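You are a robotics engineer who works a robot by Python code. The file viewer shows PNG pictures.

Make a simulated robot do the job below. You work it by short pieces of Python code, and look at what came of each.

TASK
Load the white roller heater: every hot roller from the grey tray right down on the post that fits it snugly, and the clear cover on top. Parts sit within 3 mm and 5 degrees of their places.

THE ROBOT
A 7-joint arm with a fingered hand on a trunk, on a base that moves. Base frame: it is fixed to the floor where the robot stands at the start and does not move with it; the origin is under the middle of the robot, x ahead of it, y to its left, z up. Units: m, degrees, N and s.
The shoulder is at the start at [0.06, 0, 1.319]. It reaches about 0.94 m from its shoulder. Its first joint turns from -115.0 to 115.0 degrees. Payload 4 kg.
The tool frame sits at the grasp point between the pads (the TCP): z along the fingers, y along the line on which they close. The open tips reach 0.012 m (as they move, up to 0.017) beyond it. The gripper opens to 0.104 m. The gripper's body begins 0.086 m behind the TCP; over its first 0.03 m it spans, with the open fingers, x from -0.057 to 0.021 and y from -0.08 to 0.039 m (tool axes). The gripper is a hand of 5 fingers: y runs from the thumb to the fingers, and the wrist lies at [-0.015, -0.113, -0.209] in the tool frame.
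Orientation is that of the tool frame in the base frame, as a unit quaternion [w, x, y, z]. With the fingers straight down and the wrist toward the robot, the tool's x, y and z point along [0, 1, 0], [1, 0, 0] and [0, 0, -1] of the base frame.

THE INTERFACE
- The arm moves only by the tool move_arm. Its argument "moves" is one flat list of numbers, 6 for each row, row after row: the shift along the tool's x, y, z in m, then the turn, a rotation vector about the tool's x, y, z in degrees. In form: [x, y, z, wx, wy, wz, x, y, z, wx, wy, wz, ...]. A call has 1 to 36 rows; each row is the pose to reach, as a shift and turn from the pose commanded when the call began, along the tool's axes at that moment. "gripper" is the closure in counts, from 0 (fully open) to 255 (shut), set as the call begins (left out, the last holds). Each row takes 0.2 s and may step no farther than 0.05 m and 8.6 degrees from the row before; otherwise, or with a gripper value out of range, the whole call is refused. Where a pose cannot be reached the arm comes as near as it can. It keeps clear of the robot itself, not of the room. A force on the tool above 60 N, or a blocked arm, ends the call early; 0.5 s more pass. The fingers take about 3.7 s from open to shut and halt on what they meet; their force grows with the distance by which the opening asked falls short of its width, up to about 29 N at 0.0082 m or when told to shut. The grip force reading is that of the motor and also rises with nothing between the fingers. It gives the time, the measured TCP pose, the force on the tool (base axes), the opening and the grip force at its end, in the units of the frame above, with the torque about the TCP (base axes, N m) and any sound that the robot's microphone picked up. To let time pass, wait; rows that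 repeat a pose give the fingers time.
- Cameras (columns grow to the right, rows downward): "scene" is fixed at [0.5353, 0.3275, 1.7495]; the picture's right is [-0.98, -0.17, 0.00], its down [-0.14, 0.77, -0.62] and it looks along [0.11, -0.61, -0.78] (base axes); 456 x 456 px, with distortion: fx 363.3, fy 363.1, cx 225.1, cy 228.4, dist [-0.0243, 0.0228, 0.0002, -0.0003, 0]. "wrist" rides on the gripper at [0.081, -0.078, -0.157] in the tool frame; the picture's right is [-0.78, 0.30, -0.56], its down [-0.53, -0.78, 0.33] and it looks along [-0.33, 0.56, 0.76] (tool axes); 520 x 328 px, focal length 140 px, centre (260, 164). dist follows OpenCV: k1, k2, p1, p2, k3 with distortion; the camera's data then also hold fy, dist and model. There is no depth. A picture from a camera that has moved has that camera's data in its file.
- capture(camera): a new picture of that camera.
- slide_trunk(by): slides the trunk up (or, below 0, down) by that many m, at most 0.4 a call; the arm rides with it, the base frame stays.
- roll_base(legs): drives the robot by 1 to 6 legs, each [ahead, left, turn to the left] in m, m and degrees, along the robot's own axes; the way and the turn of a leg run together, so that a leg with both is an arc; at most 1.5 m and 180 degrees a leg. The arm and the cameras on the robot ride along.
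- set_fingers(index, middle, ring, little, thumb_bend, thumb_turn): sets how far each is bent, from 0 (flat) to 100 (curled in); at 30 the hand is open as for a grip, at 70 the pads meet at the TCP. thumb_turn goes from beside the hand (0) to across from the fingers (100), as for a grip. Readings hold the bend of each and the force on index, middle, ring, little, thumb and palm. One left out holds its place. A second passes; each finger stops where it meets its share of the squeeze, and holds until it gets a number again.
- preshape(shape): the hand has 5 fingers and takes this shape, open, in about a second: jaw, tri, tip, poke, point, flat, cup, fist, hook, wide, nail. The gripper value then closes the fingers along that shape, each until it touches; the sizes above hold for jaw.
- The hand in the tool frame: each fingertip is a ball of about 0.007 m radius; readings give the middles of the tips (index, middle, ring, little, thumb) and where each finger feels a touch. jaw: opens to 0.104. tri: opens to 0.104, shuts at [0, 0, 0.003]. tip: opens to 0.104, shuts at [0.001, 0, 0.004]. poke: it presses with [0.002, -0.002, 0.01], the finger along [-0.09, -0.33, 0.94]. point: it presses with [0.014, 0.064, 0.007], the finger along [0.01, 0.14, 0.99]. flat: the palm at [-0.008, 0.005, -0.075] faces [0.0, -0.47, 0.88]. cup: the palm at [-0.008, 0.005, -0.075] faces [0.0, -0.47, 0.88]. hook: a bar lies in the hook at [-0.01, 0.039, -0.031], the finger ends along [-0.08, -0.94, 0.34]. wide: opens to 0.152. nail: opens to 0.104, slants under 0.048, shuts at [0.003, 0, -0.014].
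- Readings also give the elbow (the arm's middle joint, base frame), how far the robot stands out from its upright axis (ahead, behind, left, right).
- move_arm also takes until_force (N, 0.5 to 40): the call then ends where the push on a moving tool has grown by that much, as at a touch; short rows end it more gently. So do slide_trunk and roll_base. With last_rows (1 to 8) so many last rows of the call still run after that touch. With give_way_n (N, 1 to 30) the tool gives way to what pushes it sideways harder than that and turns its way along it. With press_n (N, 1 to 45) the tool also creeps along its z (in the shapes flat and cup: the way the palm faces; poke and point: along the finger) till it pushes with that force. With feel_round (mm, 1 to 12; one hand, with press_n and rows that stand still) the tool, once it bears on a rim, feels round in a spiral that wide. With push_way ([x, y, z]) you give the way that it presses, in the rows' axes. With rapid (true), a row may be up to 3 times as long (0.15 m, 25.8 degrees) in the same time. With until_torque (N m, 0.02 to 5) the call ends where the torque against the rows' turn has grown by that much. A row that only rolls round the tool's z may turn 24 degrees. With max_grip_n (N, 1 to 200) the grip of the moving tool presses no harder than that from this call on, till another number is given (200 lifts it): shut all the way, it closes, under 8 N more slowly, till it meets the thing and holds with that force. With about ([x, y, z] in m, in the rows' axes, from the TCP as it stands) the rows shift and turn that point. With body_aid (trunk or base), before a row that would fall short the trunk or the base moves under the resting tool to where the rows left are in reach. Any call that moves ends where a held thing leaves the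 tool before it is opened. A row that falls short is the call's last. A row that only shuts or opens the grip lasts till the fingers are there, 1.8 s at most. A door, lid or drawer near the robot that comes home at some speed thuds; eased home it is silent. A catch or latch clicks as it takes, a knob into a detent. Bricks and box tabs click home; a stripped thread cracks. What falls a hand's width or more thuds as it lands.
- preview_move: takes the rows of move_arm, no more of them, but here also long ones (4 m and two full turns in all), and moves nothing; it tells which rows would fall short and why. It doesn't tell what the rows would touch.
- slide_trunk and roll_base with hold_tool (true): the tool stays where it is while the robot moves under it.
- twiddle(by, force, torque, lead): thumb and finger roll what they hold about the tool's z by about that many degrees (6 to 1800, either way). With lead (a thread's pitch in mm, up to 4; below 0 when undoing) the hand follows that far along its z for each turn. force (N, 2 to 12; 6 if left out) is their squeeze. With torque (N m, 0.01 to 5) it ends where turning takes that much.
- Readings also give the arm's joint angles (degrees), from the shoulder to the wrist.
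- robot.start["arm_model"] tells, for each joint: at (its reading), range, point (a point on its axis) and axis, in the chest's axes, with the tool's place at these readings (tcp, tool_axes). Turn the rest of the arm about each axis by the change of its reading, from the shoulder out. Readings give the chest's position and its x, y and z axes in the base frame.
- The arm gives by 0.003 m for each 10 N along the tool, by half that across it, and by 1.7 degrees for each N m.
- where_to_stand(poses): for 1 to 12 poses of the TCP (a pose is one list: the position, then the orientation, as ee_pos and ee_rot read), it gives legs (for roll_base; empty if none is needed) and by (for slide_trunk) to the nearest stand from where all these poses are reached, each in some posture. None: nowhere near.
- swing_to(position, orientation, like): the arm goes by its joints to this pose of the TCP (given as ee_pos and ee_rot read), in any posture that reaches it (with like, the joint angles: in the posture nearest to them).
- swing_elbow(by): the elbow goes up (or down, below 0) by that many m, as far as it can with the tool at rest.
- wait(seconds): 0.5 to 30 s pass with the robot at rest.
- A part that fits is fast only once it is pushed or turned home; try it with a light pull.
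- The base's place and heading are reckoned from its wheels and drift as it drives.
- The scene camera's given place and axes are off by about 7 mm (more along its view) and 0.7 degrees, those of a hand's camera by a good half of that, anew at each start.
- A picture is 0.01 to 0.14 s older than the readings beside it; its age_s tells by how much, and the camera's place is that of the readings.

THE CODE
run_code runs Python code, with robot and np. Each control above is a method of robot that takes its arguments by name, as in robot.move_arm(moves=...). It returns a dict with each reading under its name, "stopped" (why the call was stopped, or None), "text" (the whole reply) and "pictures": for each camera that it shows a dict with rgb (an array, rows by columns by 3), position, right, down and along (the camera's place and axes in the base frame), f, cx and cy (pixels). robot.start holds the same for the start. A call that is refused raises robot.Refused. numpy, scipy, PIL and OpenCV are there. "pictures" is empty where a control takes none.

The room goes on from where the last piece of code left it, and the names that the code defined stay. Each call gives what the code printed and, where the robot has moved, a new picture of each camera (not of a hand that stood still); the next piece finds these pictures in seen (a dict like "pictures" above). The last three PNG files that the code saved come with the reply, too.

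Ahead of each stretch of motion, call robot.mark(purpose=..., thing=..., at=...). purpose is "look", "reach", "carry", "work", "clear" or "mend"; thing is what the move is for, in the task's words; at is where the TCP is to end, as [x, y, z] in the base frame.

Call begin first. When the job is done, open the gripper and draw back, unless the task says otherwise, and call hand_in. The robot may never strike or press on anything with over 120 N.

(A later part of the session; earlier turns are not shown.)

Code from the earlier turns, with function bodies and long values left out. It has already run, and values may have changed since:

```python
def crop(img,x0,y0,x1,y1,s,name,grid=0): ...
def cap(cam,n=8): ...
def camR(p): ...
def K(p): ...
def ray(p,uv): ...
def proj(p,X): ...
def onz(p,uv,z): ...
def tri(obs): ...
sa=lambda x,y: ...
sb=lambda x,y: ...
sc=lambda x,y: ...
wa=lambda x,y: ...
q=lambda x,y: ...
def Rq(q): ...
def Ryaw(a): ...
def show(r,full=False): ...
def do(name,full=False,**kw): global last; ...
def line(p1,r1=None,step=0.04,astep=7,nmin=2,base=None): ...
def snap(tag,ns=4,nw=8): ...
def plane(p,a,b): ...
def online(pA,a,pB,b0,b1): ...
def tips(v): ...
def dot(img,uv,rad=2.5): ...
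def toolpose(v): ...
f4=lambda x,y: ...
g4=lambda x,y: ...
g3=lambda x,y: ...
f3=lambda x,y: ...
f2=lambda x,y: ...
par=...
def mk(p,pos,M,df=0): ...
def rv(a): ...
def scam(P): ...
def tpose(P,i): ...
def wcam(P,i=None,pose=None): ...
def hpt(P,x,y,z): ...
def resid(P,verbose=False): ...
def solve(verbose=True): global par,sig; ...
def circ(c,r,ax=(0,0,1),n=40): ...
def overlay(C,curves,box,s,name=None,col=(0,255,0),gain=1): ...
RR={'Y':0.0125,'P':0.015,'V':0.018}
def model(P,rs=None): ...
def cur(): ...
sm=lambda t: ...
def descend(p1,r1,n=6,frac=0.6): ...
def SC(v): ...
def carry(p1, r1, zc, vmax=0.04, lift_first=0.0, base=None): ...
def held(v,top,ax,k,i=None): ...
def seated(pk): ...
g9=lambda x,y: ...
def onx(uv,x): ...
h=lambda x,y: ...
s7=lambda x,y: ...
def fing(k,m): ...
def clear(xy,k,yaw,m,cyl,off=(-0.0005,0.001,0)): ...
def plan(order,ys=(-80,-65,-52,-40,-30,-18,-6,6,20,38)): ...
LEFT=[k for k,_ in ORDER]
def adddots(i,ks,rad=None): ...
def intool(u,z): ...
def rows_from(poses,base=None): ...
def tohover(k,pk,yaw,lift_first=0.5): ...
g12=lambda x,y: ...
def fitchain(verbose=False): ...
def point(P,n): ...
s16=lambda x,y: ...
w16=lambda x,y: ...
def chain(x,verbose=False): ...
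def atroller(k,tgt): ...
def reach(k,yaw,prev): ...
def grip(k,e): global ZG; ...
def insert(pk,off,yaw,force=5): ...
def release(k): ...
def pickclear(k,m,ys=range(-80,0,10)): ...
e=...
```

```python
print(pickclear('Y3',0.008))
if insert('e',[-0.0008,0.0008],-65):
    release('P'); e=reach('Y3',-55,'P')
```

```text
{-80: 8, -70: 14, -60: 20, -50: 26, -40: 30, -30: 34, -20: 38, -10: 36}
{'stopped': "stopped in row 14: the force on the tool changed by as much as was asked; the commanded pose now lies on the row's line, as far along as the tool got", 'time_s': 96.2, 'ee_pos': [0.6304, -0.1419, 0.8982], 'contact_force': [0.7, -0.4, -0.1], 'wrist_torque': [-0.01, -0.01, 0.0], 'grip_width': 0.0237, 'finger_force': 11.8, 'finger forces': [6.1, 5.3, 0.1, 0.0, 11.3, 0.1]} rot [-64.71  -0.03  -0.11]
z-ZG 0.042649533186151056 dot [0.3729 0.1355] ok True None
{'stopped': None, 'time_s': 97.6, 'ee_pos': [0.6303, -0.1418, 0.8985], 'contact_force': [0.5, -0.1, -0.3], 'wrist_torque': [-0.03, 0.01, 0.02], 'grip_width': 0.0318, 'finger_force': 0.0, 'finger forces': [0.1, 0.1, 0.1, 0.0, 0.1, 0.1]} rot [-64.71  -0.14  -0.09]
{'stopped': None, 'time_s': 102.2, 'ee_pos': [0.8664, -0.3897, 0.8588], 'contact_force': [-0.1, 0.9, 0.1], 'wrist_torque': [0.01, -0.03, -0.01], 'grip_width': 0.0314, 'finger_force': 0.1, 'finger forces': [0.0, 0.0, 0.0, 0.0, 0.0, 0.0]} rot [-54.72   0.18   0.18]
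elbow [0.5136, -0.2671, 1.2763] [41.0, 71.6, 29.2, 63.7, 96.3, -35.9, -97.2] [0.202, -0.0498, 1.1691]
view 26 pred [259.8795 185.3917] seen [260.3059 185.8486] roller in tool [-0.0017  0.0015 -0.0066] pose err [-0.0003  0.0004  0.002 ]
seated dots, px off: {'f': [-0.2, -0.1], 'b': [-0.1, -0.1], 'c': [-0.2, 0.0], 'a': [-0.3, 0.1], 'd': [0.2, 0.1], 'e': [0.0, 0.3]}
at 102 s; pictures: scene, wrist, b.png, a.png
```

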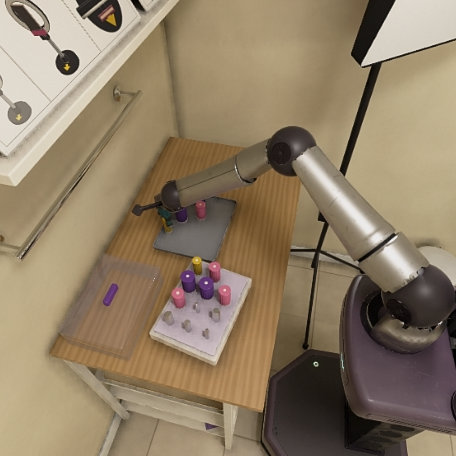

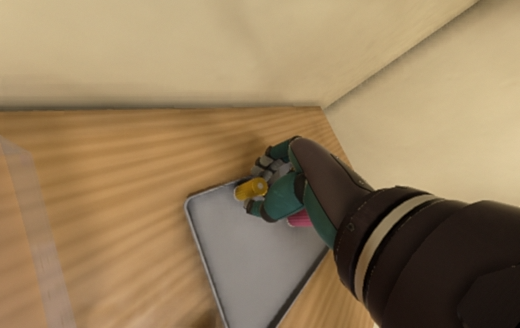

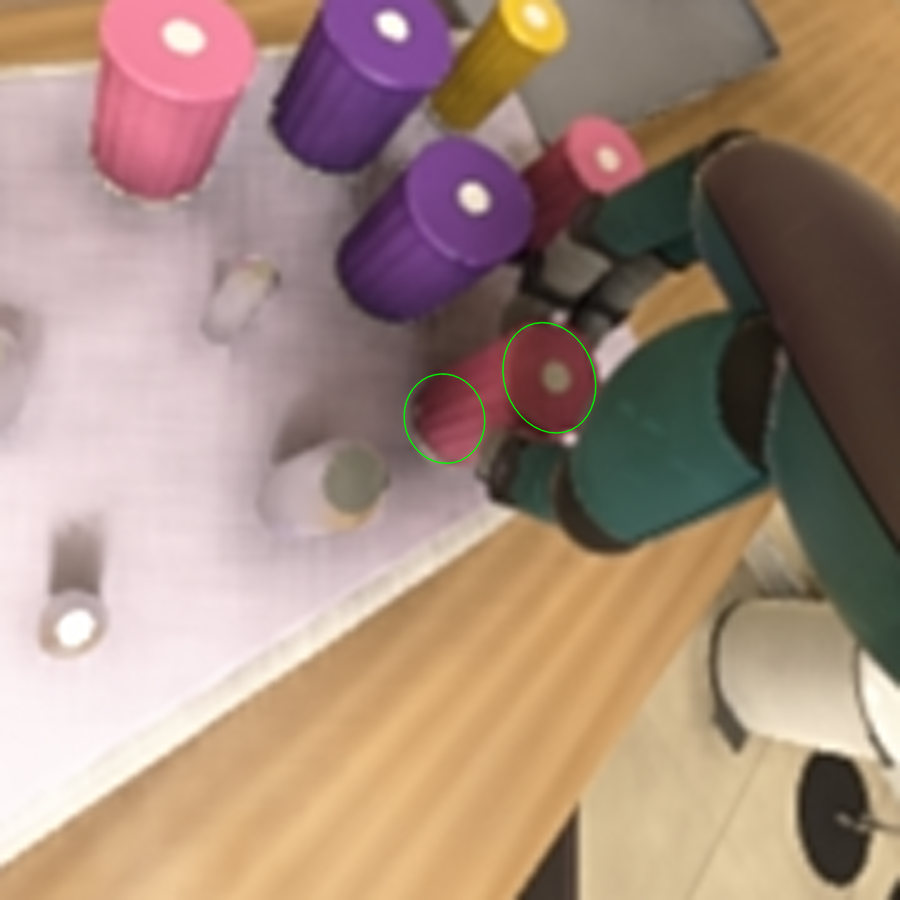

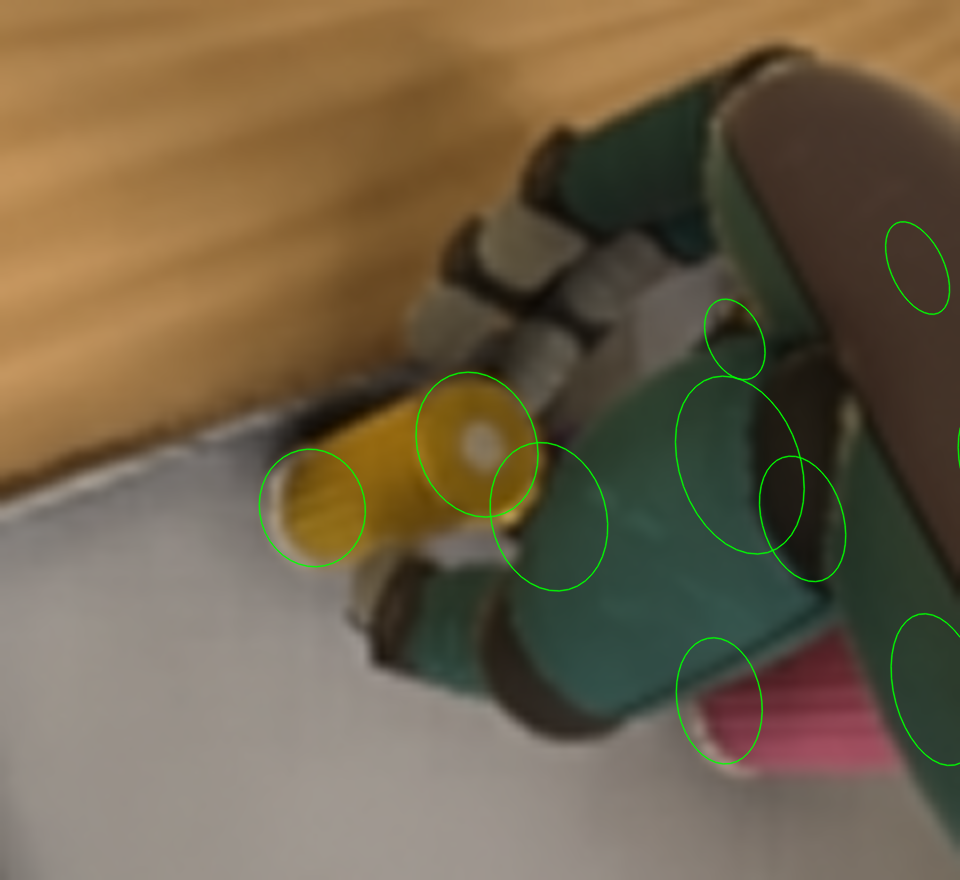

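```python
grip('Y3',e); top=tohover('Y3','g',-57,0.55)
```

```text
{'stopped': None, 'time_s': 103.5, 'ee_pos': [0.8671, -0.3901, 0.8559], 'contact_force': [0.7, 1.1, 0.0], 'wrist_torque': [0.0, 0.02, -0.01], 'grip_width': 0.0184, 'finger_force': 12.1, 'finger forces': [6.0, 6.4, 0.1, 0.1, 10.8, 0.1]} rot [-54.72   0.18   0.18]
held dot [261.2862 185.5007] [[0.0054, 0.0115, 0.0039], [-0.0074, 0.0114, 0.0037], None, None, [0.0004, -0.0121, 0.0023]] 0.855638189142159
{'stopped': None, 'time_s': 108.2, 'ee_pos': [0.6957, -0.0989, 0.9572], 'contact_force': [-0.2, -0.3, -1.4], 'wrist_torque': [-0.01, 0.01, -0.01], 'grip_width': 0.0184, 'finger_force': 11.8, 'finger forces': [5.2, 6.2, 0.0, 0.0, 10.7, 0.0]} rot [-57.01   0.03   0.11]
elbow [0.4535, -0.1388, 1.4439] [25.3, 37.4, 37.1, 118.0, 93.0, -52.1, -49.1] [[0.0059, 0.0109, 0.0042], [-0.0067, 0.0114, 0.0041], None, None, [0.0008, -0.0124, 0.0019]]
view 27 dot [261.4687 185.427 ] [-0.0021  0.0019 -0.0086] pose err [-0.001  -0.0004 -0.0012]
at 108 s; pictures: scene, wrist, a.png, b.png, c.png
```

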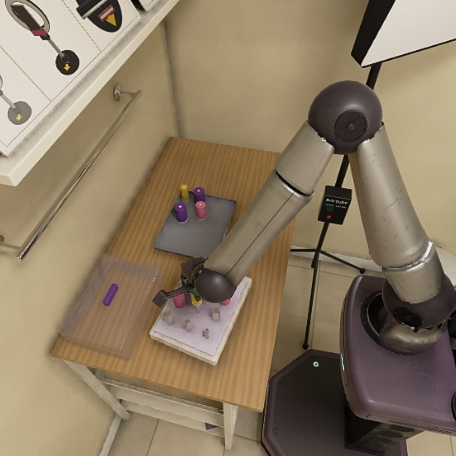

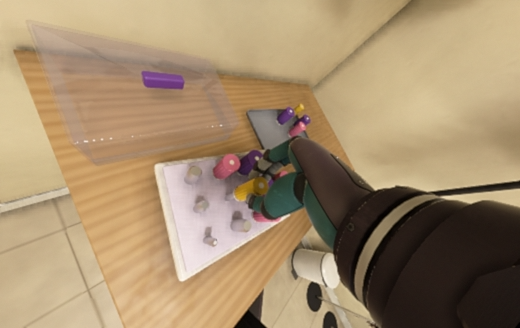

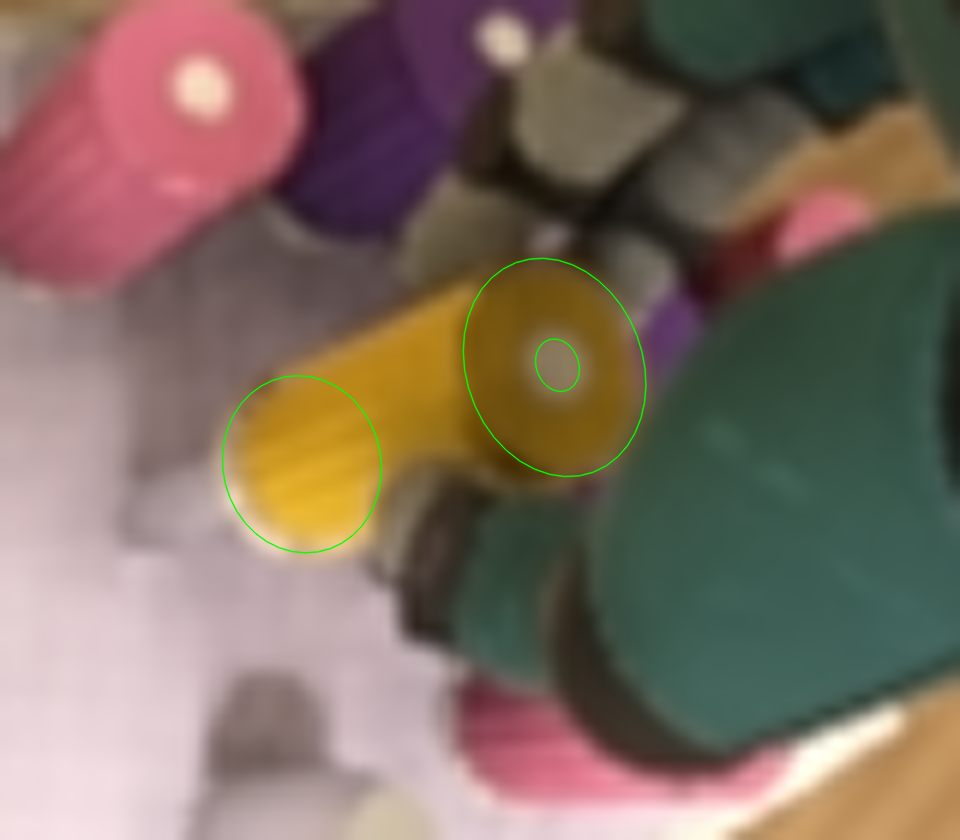

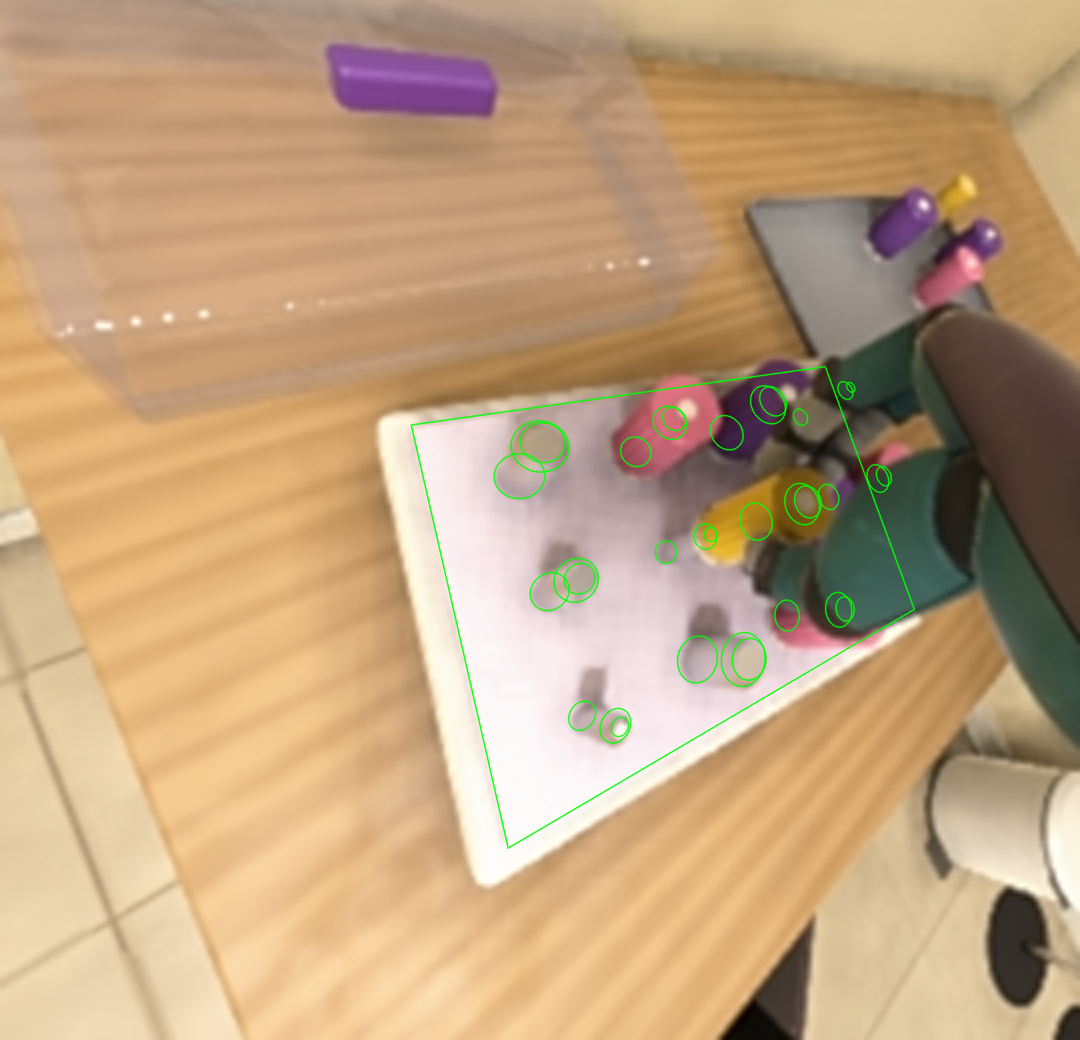

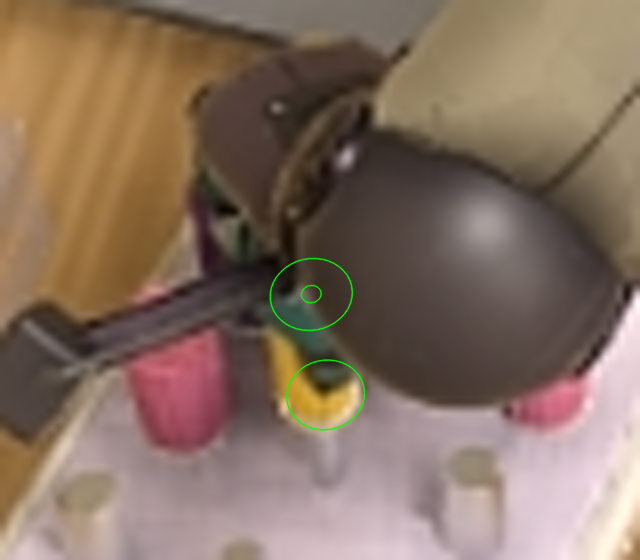

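```python
print(pickclear('V2',0.006))
if insert('g',[-0.0017,0.0012],-57):
    release('Y'); e=reach('V2',-52,'Y')
```

```text
{-80: 32, -70: 31, -60: 33, -50: 36, -40: 34, -30: 26, -20: 18, -10: 10}
{'stopped': "stopped in row 14: the force on the tool changed by as much as was asked; the commanded pose now lies on the row's line, as far along as the tool got", 'time_s': 111.6, 'ee_pos': [0.6966, -0.0989, 0.8995], 'contact_force': [-1.3, -1.2, 1.2], 'wrist_torque': [0.0, 0.02, -0.01], 'grip_width': 0.0176, 'finger_force': 11.7, 'finger forces': [4.4, 7.1, 0.0, 0.0, 10.7, 0.0]} rot [-57.01   0.03   0.11]
z-ZG 0.0429458924843229 dot [-0.0886  0.1804] ok True None
{'stopped': None, 'time_s': 113.0, 'ee_pos': [0.6969, -0.0988, 0.8995], 'contact_force': [-0.4, 0.4, 0.4], 'wrist_torque': [-0.02, 0.01, 0.01], 'grip_width': 0.0284, 'finger_force': 0.1, 'finger forces': [0.1, 0.0, 0.1, 0.1, 0.0, 0.1]} rot [-57.01   0.03   0.11]
{'stopped': None, 'time_s': 117.8, 'ee_pos': [0.8359, -0.4441, 0.856], 'contact_force': [0.1, -1.0, 0.4], 'wrist_torque': [0.0, 0.0, -0.01], 'grip_width': 0.0424, 'finger_force': 0.0, 'finger forces': [0.0, 0.1, 0.0, 0.0, 0.0, 0.0]} rot [-52.08   0.18   0.18]
elbow [0.4818, -0.2958, 1.2792] [47.7, 71.4, 28.9, 64.3, 97.9, -30.2, -105.7] [0.2029, -0.0503, 1.1693]
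view 29 pred [261.5779 184.4323] seen [261.151  184.5879] roller in tool [-0.0011  0.0026 -0.0089] pose err [-0.0005  0.002  -0.0003]
seated dots, px off: {'f': [-0.2, -0.1], 'b': [-0.1, -0.1], 'c': [-0.2, 0.0], 'a': [-0.3, 0.1], 'd': [0.2, 0.1], 'e': [0.0, 0.3], 'g': [-0.2, 0.1]}
at 118 s; pictures: scene, wrist, b.png, a.png
```

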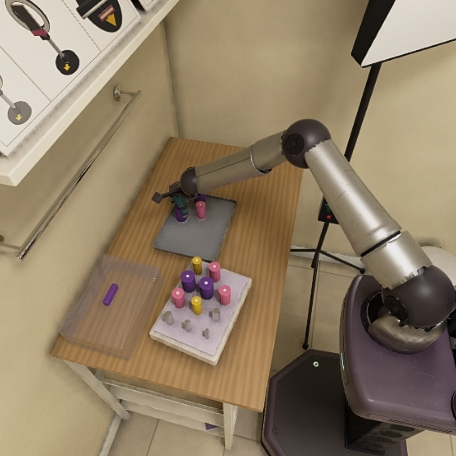

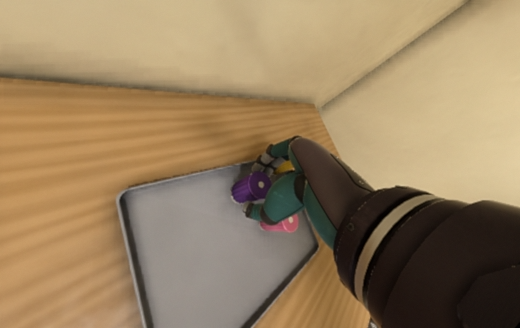

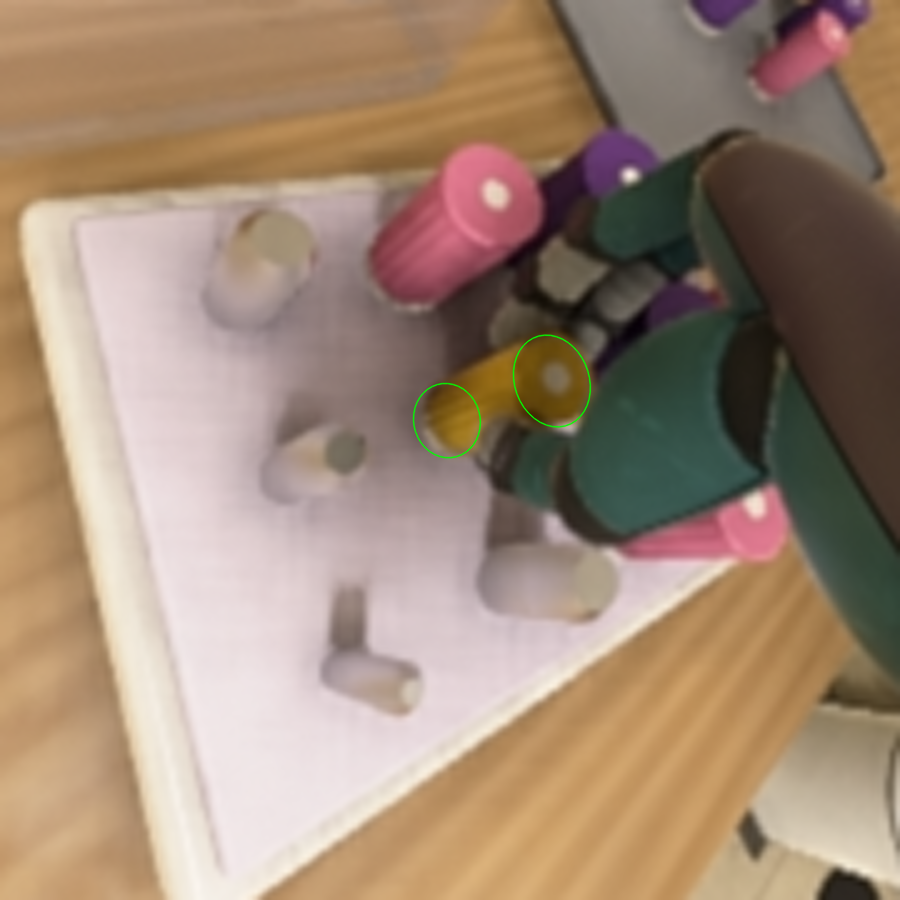

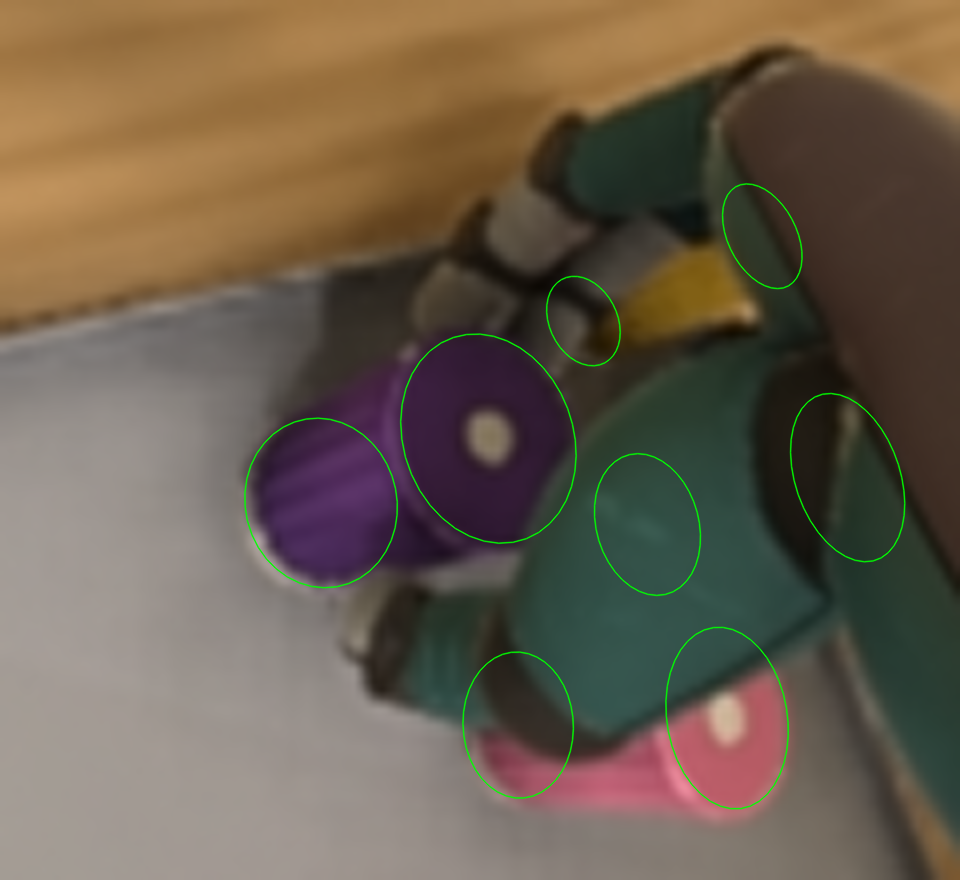

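```python
grip('V2',e); top=tohover('V2','i',-51,0.5)
```

```text
{'stopped': None, 'time_s': 119.1, 'ee_pos': [0.8364, -0.4467, 0.8569], 'contact_force': [-1.1, -0.1, 0.3], 'wrist_torque': [0.01, -0.02, -0.02], 'grip_width': 0.0311, 'finger_force': 9.3, 'finger forces': [3.8, 4.2, 0.0, 0.1, 7.8, 0.0]} rot [-52.08   0.22   0.29]
held dot [261.0231 185.9535] [[0.0059, 0.0172, 0.0034], [-0.0073, 0.0181, 0.0046], None, None, [-0.0002, -0.0178, 0.0032]] 0.8559827969068567
{'stopped': None, 'time_s': 124.3, 'ee_pos': [0.7612, -0.0556, 0.9569], 'contact_force': [0.3, 0.6, -0.4], 'wrist_torque': [0.01, 0.02, -0.02], 'grip_width': 0.0307, 'finger_force': 11.8, 'finger forces': [5.1, 6.0, 0.0, 0.0, 10.7, 0.1]} rot [-51.35  -0.07   0.15]
elbow [0.4868, -0.1257, 1.4236] [18.2, 43.4, 36.0, 106.0, 95.1, -53.8, -57.2] [[0.0071, 0.0172, 0.0041], [-0.0082, 0.0189, 0.0039], None, None, [-0.0023, -0.0183, 0.0033]]
view 30 dot [261.5175 185.9176] [-0.0024  0.0013 -0.0086] pose err [-0.0007  0.0002 -0.0012]
at 124 s; pictures: scene, wrist, a.png, b.png, c.png
```

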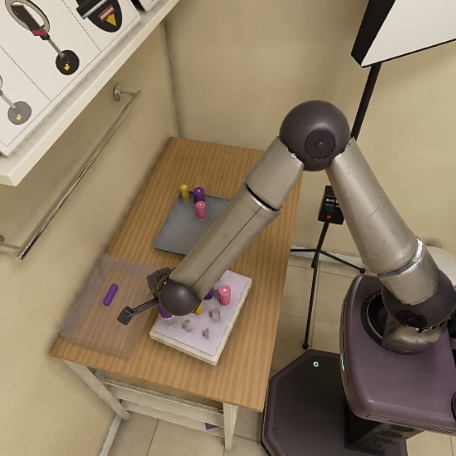

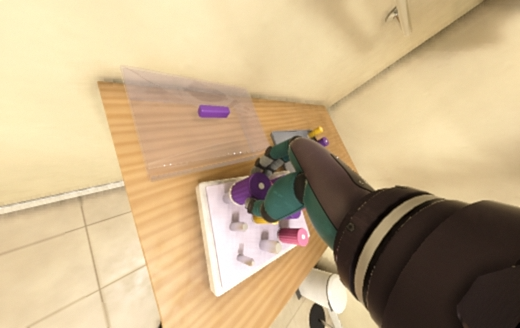

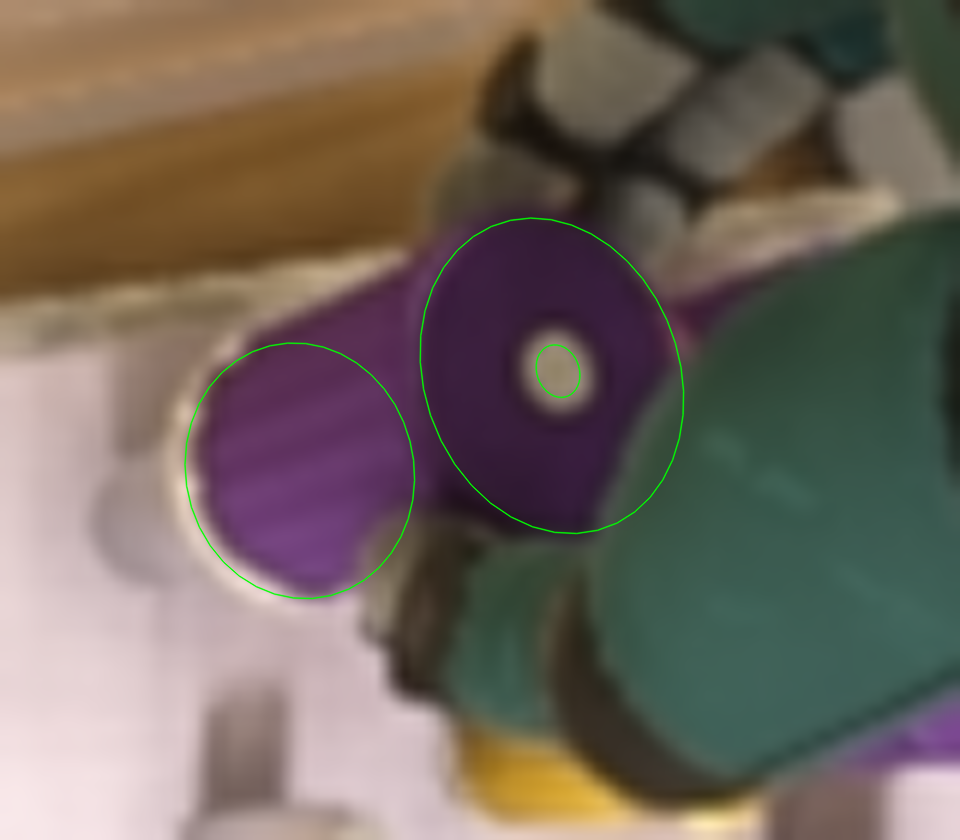

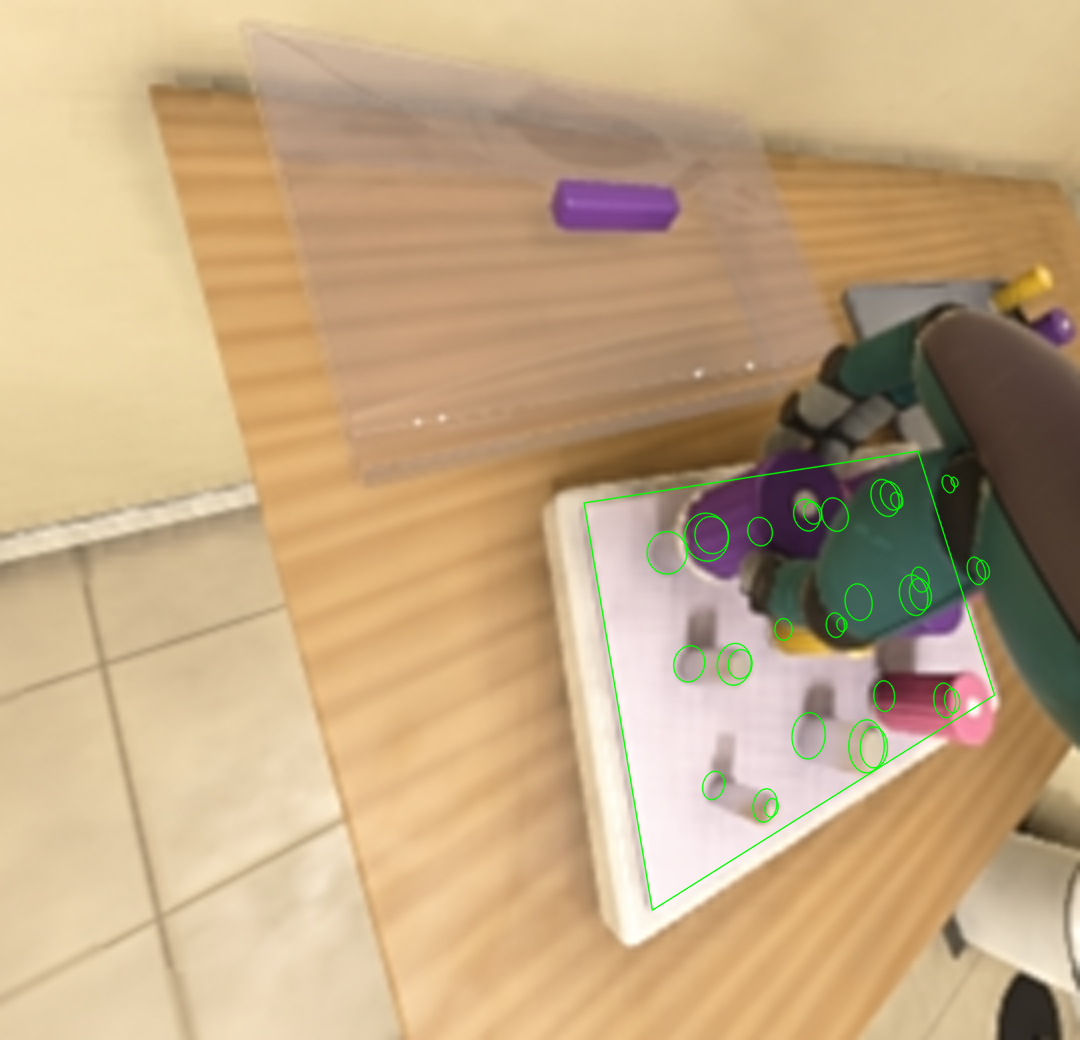

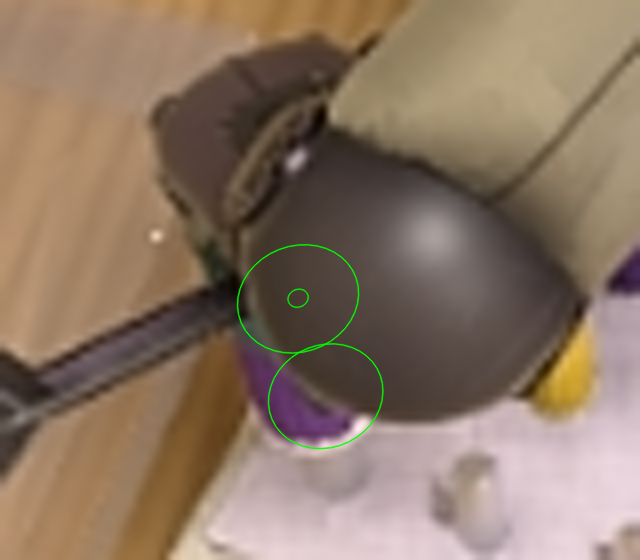

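```python
pc_=pickclear('P1',0.008,(-40,-35,-30,-25,-20)); print(pc_)
yaw=[y for y,c in pc_.items() if c>=7][0]
if insert('i',[-0.001,0.0005],-51):
    release('V'); e=reach('P1',yaw,'V')
```

```text
{-40: 3, -35: 6, -30: 9, -25: 12, -20: 16}
{'stopped': "stopped in row 14: the force on the tool changed by as much as was asked; the commanded pose now lies on the row's line, as far along as the tool got", 'time_s': 127.8, 'ee_pos': [0.7619, -0.0554, 0.8997], 'contact_force': [-0.1, -0.3, -0.3], 'wrist_torque': [0.01, 0.04, 0.01], 'grip_width': 0.031, 'finger_force': 11.7, 'finger forces': [5.2, 6.2, 0.0, 0.0, 11.3, 0.0]} rot [-51.35  -0.07   0.15]
z-ZG 0.04353611172396599 dot [-0.0583  0.0598] ok True None
{'stopped': None, 'time_s': 129.2, 'ee_pos': [0.7618, -0.0553, 0.8996], 'contact_force': [0.7, 0.1, 0.0], 'wrist_torque': [-0.01, 0.01, 0.02], 'grip_width': 0.0392, 'finger_force': 0.0, 'finger forces': [0.0, 0.0, 0.0, 0.1, 0.1, 0.0]} rot [-51.35  -0.07   0.15]
{'stopped': None, 'time_s': 134.4, 'ee_pos': [0.7725, -0.4679, 0.8563], 'contact_force': [-0.3, 0.3, -0.4], 'wrist_torque': [0.02, -0.02, 0.02], 'grip_width': 0.039, 'finger_force': 0.1, 'finger forces': [0.1, 0.1, 0.0, 0.0, 0.0, 0.2]} rot [-30.     0.27   0.24]
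elbow [0.4064, -0.3426, 1.2877] [64.1, 70.5, 37.1, 73.5, 104.6, -17.2, -141.4] [0.2022, -0.0511, 1.1688]
view 32 pred [260.5351 185.8259] seen [260.3463 185.7496] roller in tool [-0.0005  0.0004 -0.0089] pose err [ 0.0007 -0.0004 -0.0003]
seated dots, px off: {'f': [-0.2, -0.1], 'b': [-0.1, -0.1], 'c': [-0.2, 0.0], 'a': [-0.3, 0.1], 'd': [0.2, 0.1], 'e': [0.0, 0.3], 'g': [-0.2, 0.1], 'i': [-0.2, 0.0]}
at 134 s; pictures: scene, wrist, b.png, a.png
```

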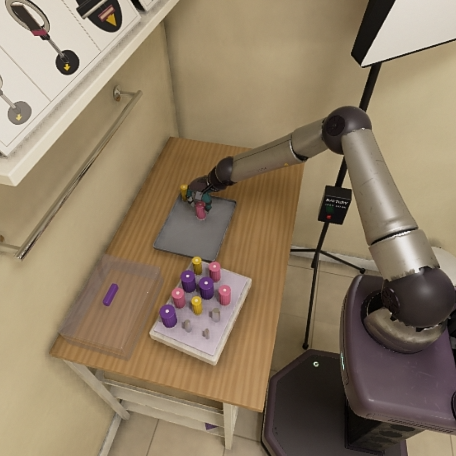

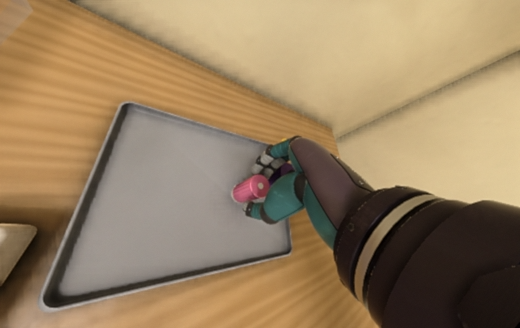

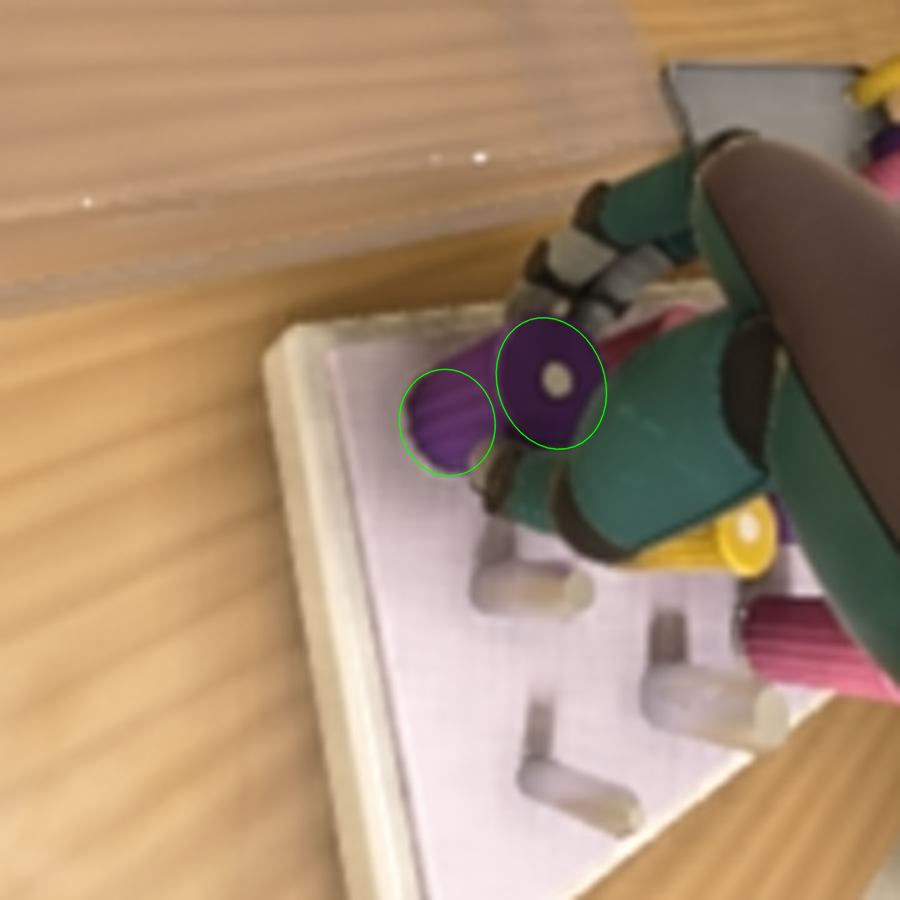

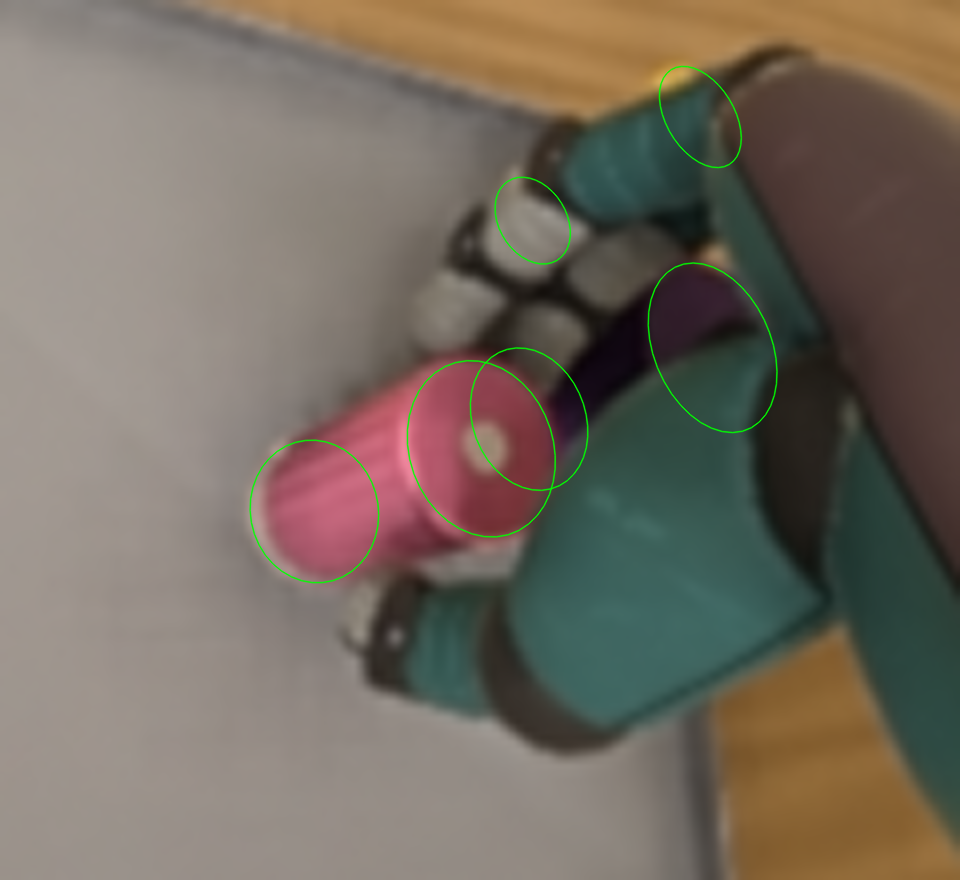

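```python
grip('P1',e); top=tohover('P1','j',-64,0.35)
```

```text
{'stopped': None, 'time_s': 136.6, 'ee_pos': [0.7715, -0.4687, 0.8558], 'contact_force': [0.0, 1.1, 0.3], 'wrist_torque': [0.01, -0.04, 0.01], 'grip_width': 0.023, 'finger_force': 11.0, 'finger forces': [6.7, 3.7, 0.1, 0.0, 10.2, 0.0]} rot [-30.     0.27   0.24]
held dot [259.1738 184.8459] [[0.0081, 0.014, 0.0044], [-0.0067, 0.0129, 0.004], None, None, [0.0014, -0.0151, 0.0027]] 0.8551966594460187
{'stopped': None, 'time_s': 141.9, 'ee_pos': [0.7098, -0.0438, 0.9578], 'contact_force': [0.4, -0.7, -0.4], 'wrist_torque': [-0.01, 0.0, -0.02], 'grip_width': 0.0226, 'finger_force': 12.1, 'finger forces': [7.3, 4.7, 0.0, 0.0, 11.5, 0.1]} rot [-64.12   0.06  -0.25]
elbow [0.4819, -0.098, 1.4371] [12.9, 40.2, 34.4, 110.9, 103.2, -60.0, -44.8] [[0.0083, 0.0135, 0.0042], [-0.0073, 0.0129, 0.0046], None, None, [0.0028, -0.0152, 0.0028]]
view 33 dot [259.7122 184.7383] [ 0.0008  0.0014 -0.0086] pose err [ 0.0009  0.0002 -0.0004]
at 142 s; pictures: scene, wrist, a.png, b.png, c.png
```

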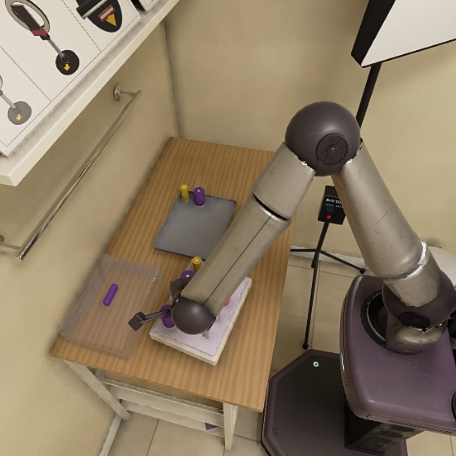

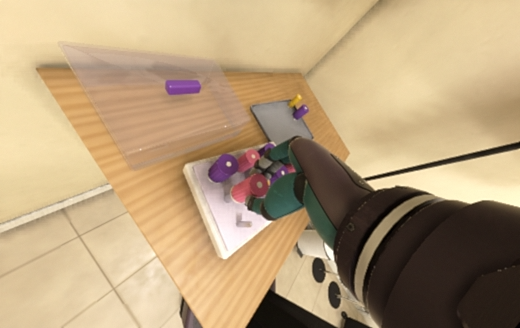

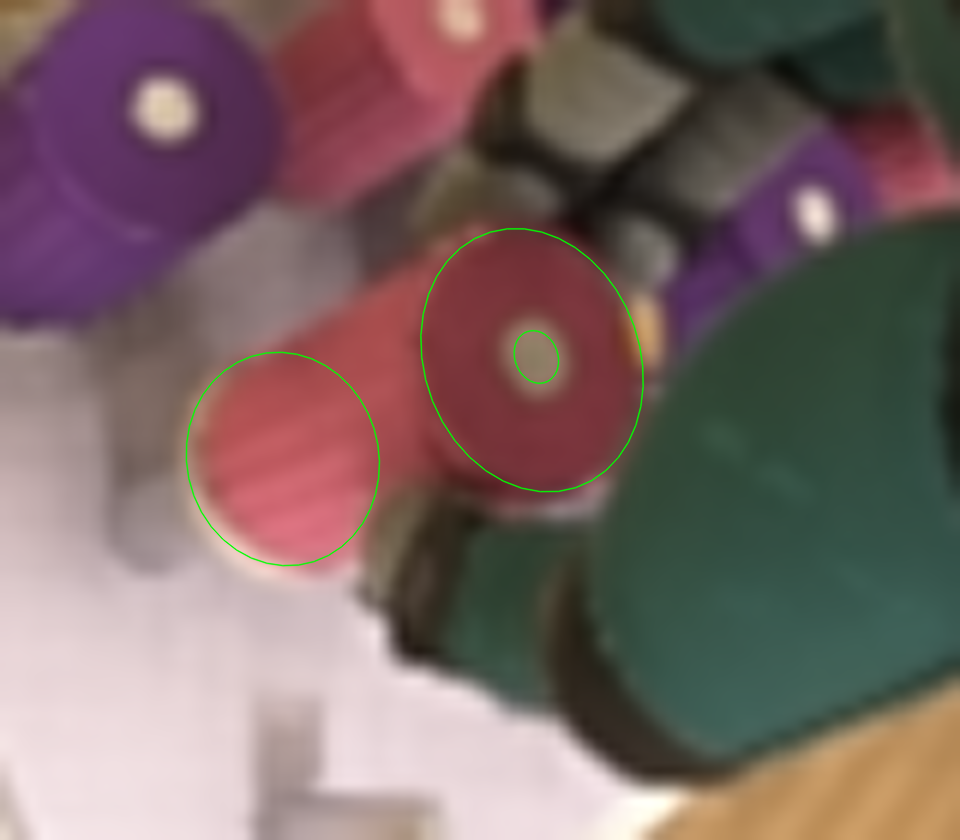

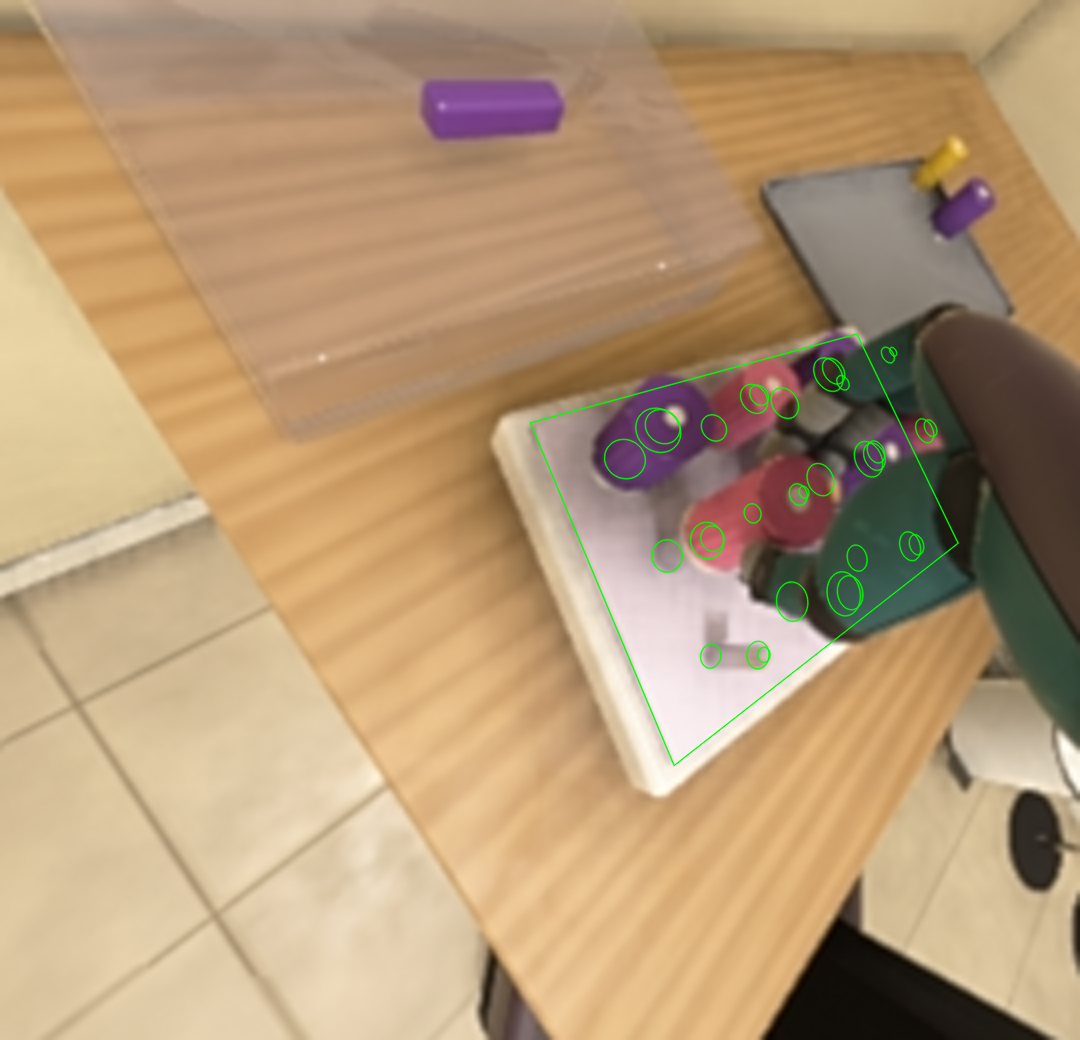

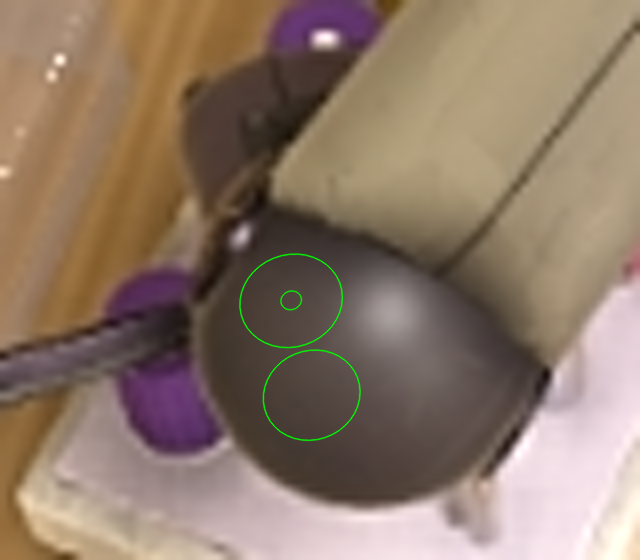

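```python
print(pickclear('V1',0.006))
if insert('j',[0.0004,0.0004],-64):
    release('P'); e=reach('V1',-62,'P')
```

```text
{-80: 23, -70: 18, -60: 12, -50: 5, -40: -1, -30: -6, -20: -6, -10: -4}
{'stopped': "stopped in row 14: the force on the tool changed by as much as was asked; the commanded pose now lies on the row's line, as far along as the tool got", 'time_s': 145.3, 'ee_pos': [0.7078, -0.0458, 0.8989], 'contact_force': [-0.6, -0.6, 0.0], 'wrist_torque': [-0.02, -0.01, 0.01], 'grip_width': 0.0231, 'finger_force': 12.3, 'finger forces': [7.5, 4.9, 0.0, 0.0, 11.3, 0.0]} rot [-64.12  -0.05  -0.22]
z-ZG 0.04371716355430566 dot [0.189  0.5488] ok True None
{'stopped': None, 'time_s': 146.7, 'ee_pos': [0.7077, -0.0455, 0.8989], 'contact_force': [0.7, 0.7, 0.1], 'wrist_torque': [-0.02, 0.01, 0.02], 'grip_width': 0.0332, 'finger_force': 0.1, 'finger forces': [0.0, 0.0, 0.1, 0.0, 0.0, 0.0]} rot [-64.23   0.06  -0.25]
{'stopped': None, 'time_s': 152.1, 'ee_pos': [0.7927, -0.5267, 0.8566], 'contact_force': [-1.2, -0.1, 0.5], 'wrist_torque': [-0.01, -0.03, -0.02], 'grip_width': 0.0397, 'finger_force': 0.1, 'finger forces': [0.1, 0.1, 0.1, 0.0, 0.1, 0.0]} rot [-61.98   0.06   0.22]
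elbow [0.4651, -0.3162, 1.2711] [52.5, 73.3, 26.7, 58.6, 103.9, -31.4, -108.7] [0.2026, -0.0493, 1.1693]
view 35 pred [260.8444 184.9735] seen [260.3243 185.1382] roller in tool [-0.0001  0.0011 -0.009 ] pose err [-0.0003  0.0004 -0.0004]
seated dots, px off: {'f': [-0.2, -0.1], 'b': [-0.1, -0.1], 'c': [-0.2, 0.0], 'a': [-0.3, 0.1], 'd': [0.2, 0.1], 'e': [0.0, 0.3], 'g': [-0.2, 0.1], 'i': [-0.2, 0.0], 'j': [-0.3, 0.2]}
at 152 s; pictures: scene, wrist, b.png, a.png
```

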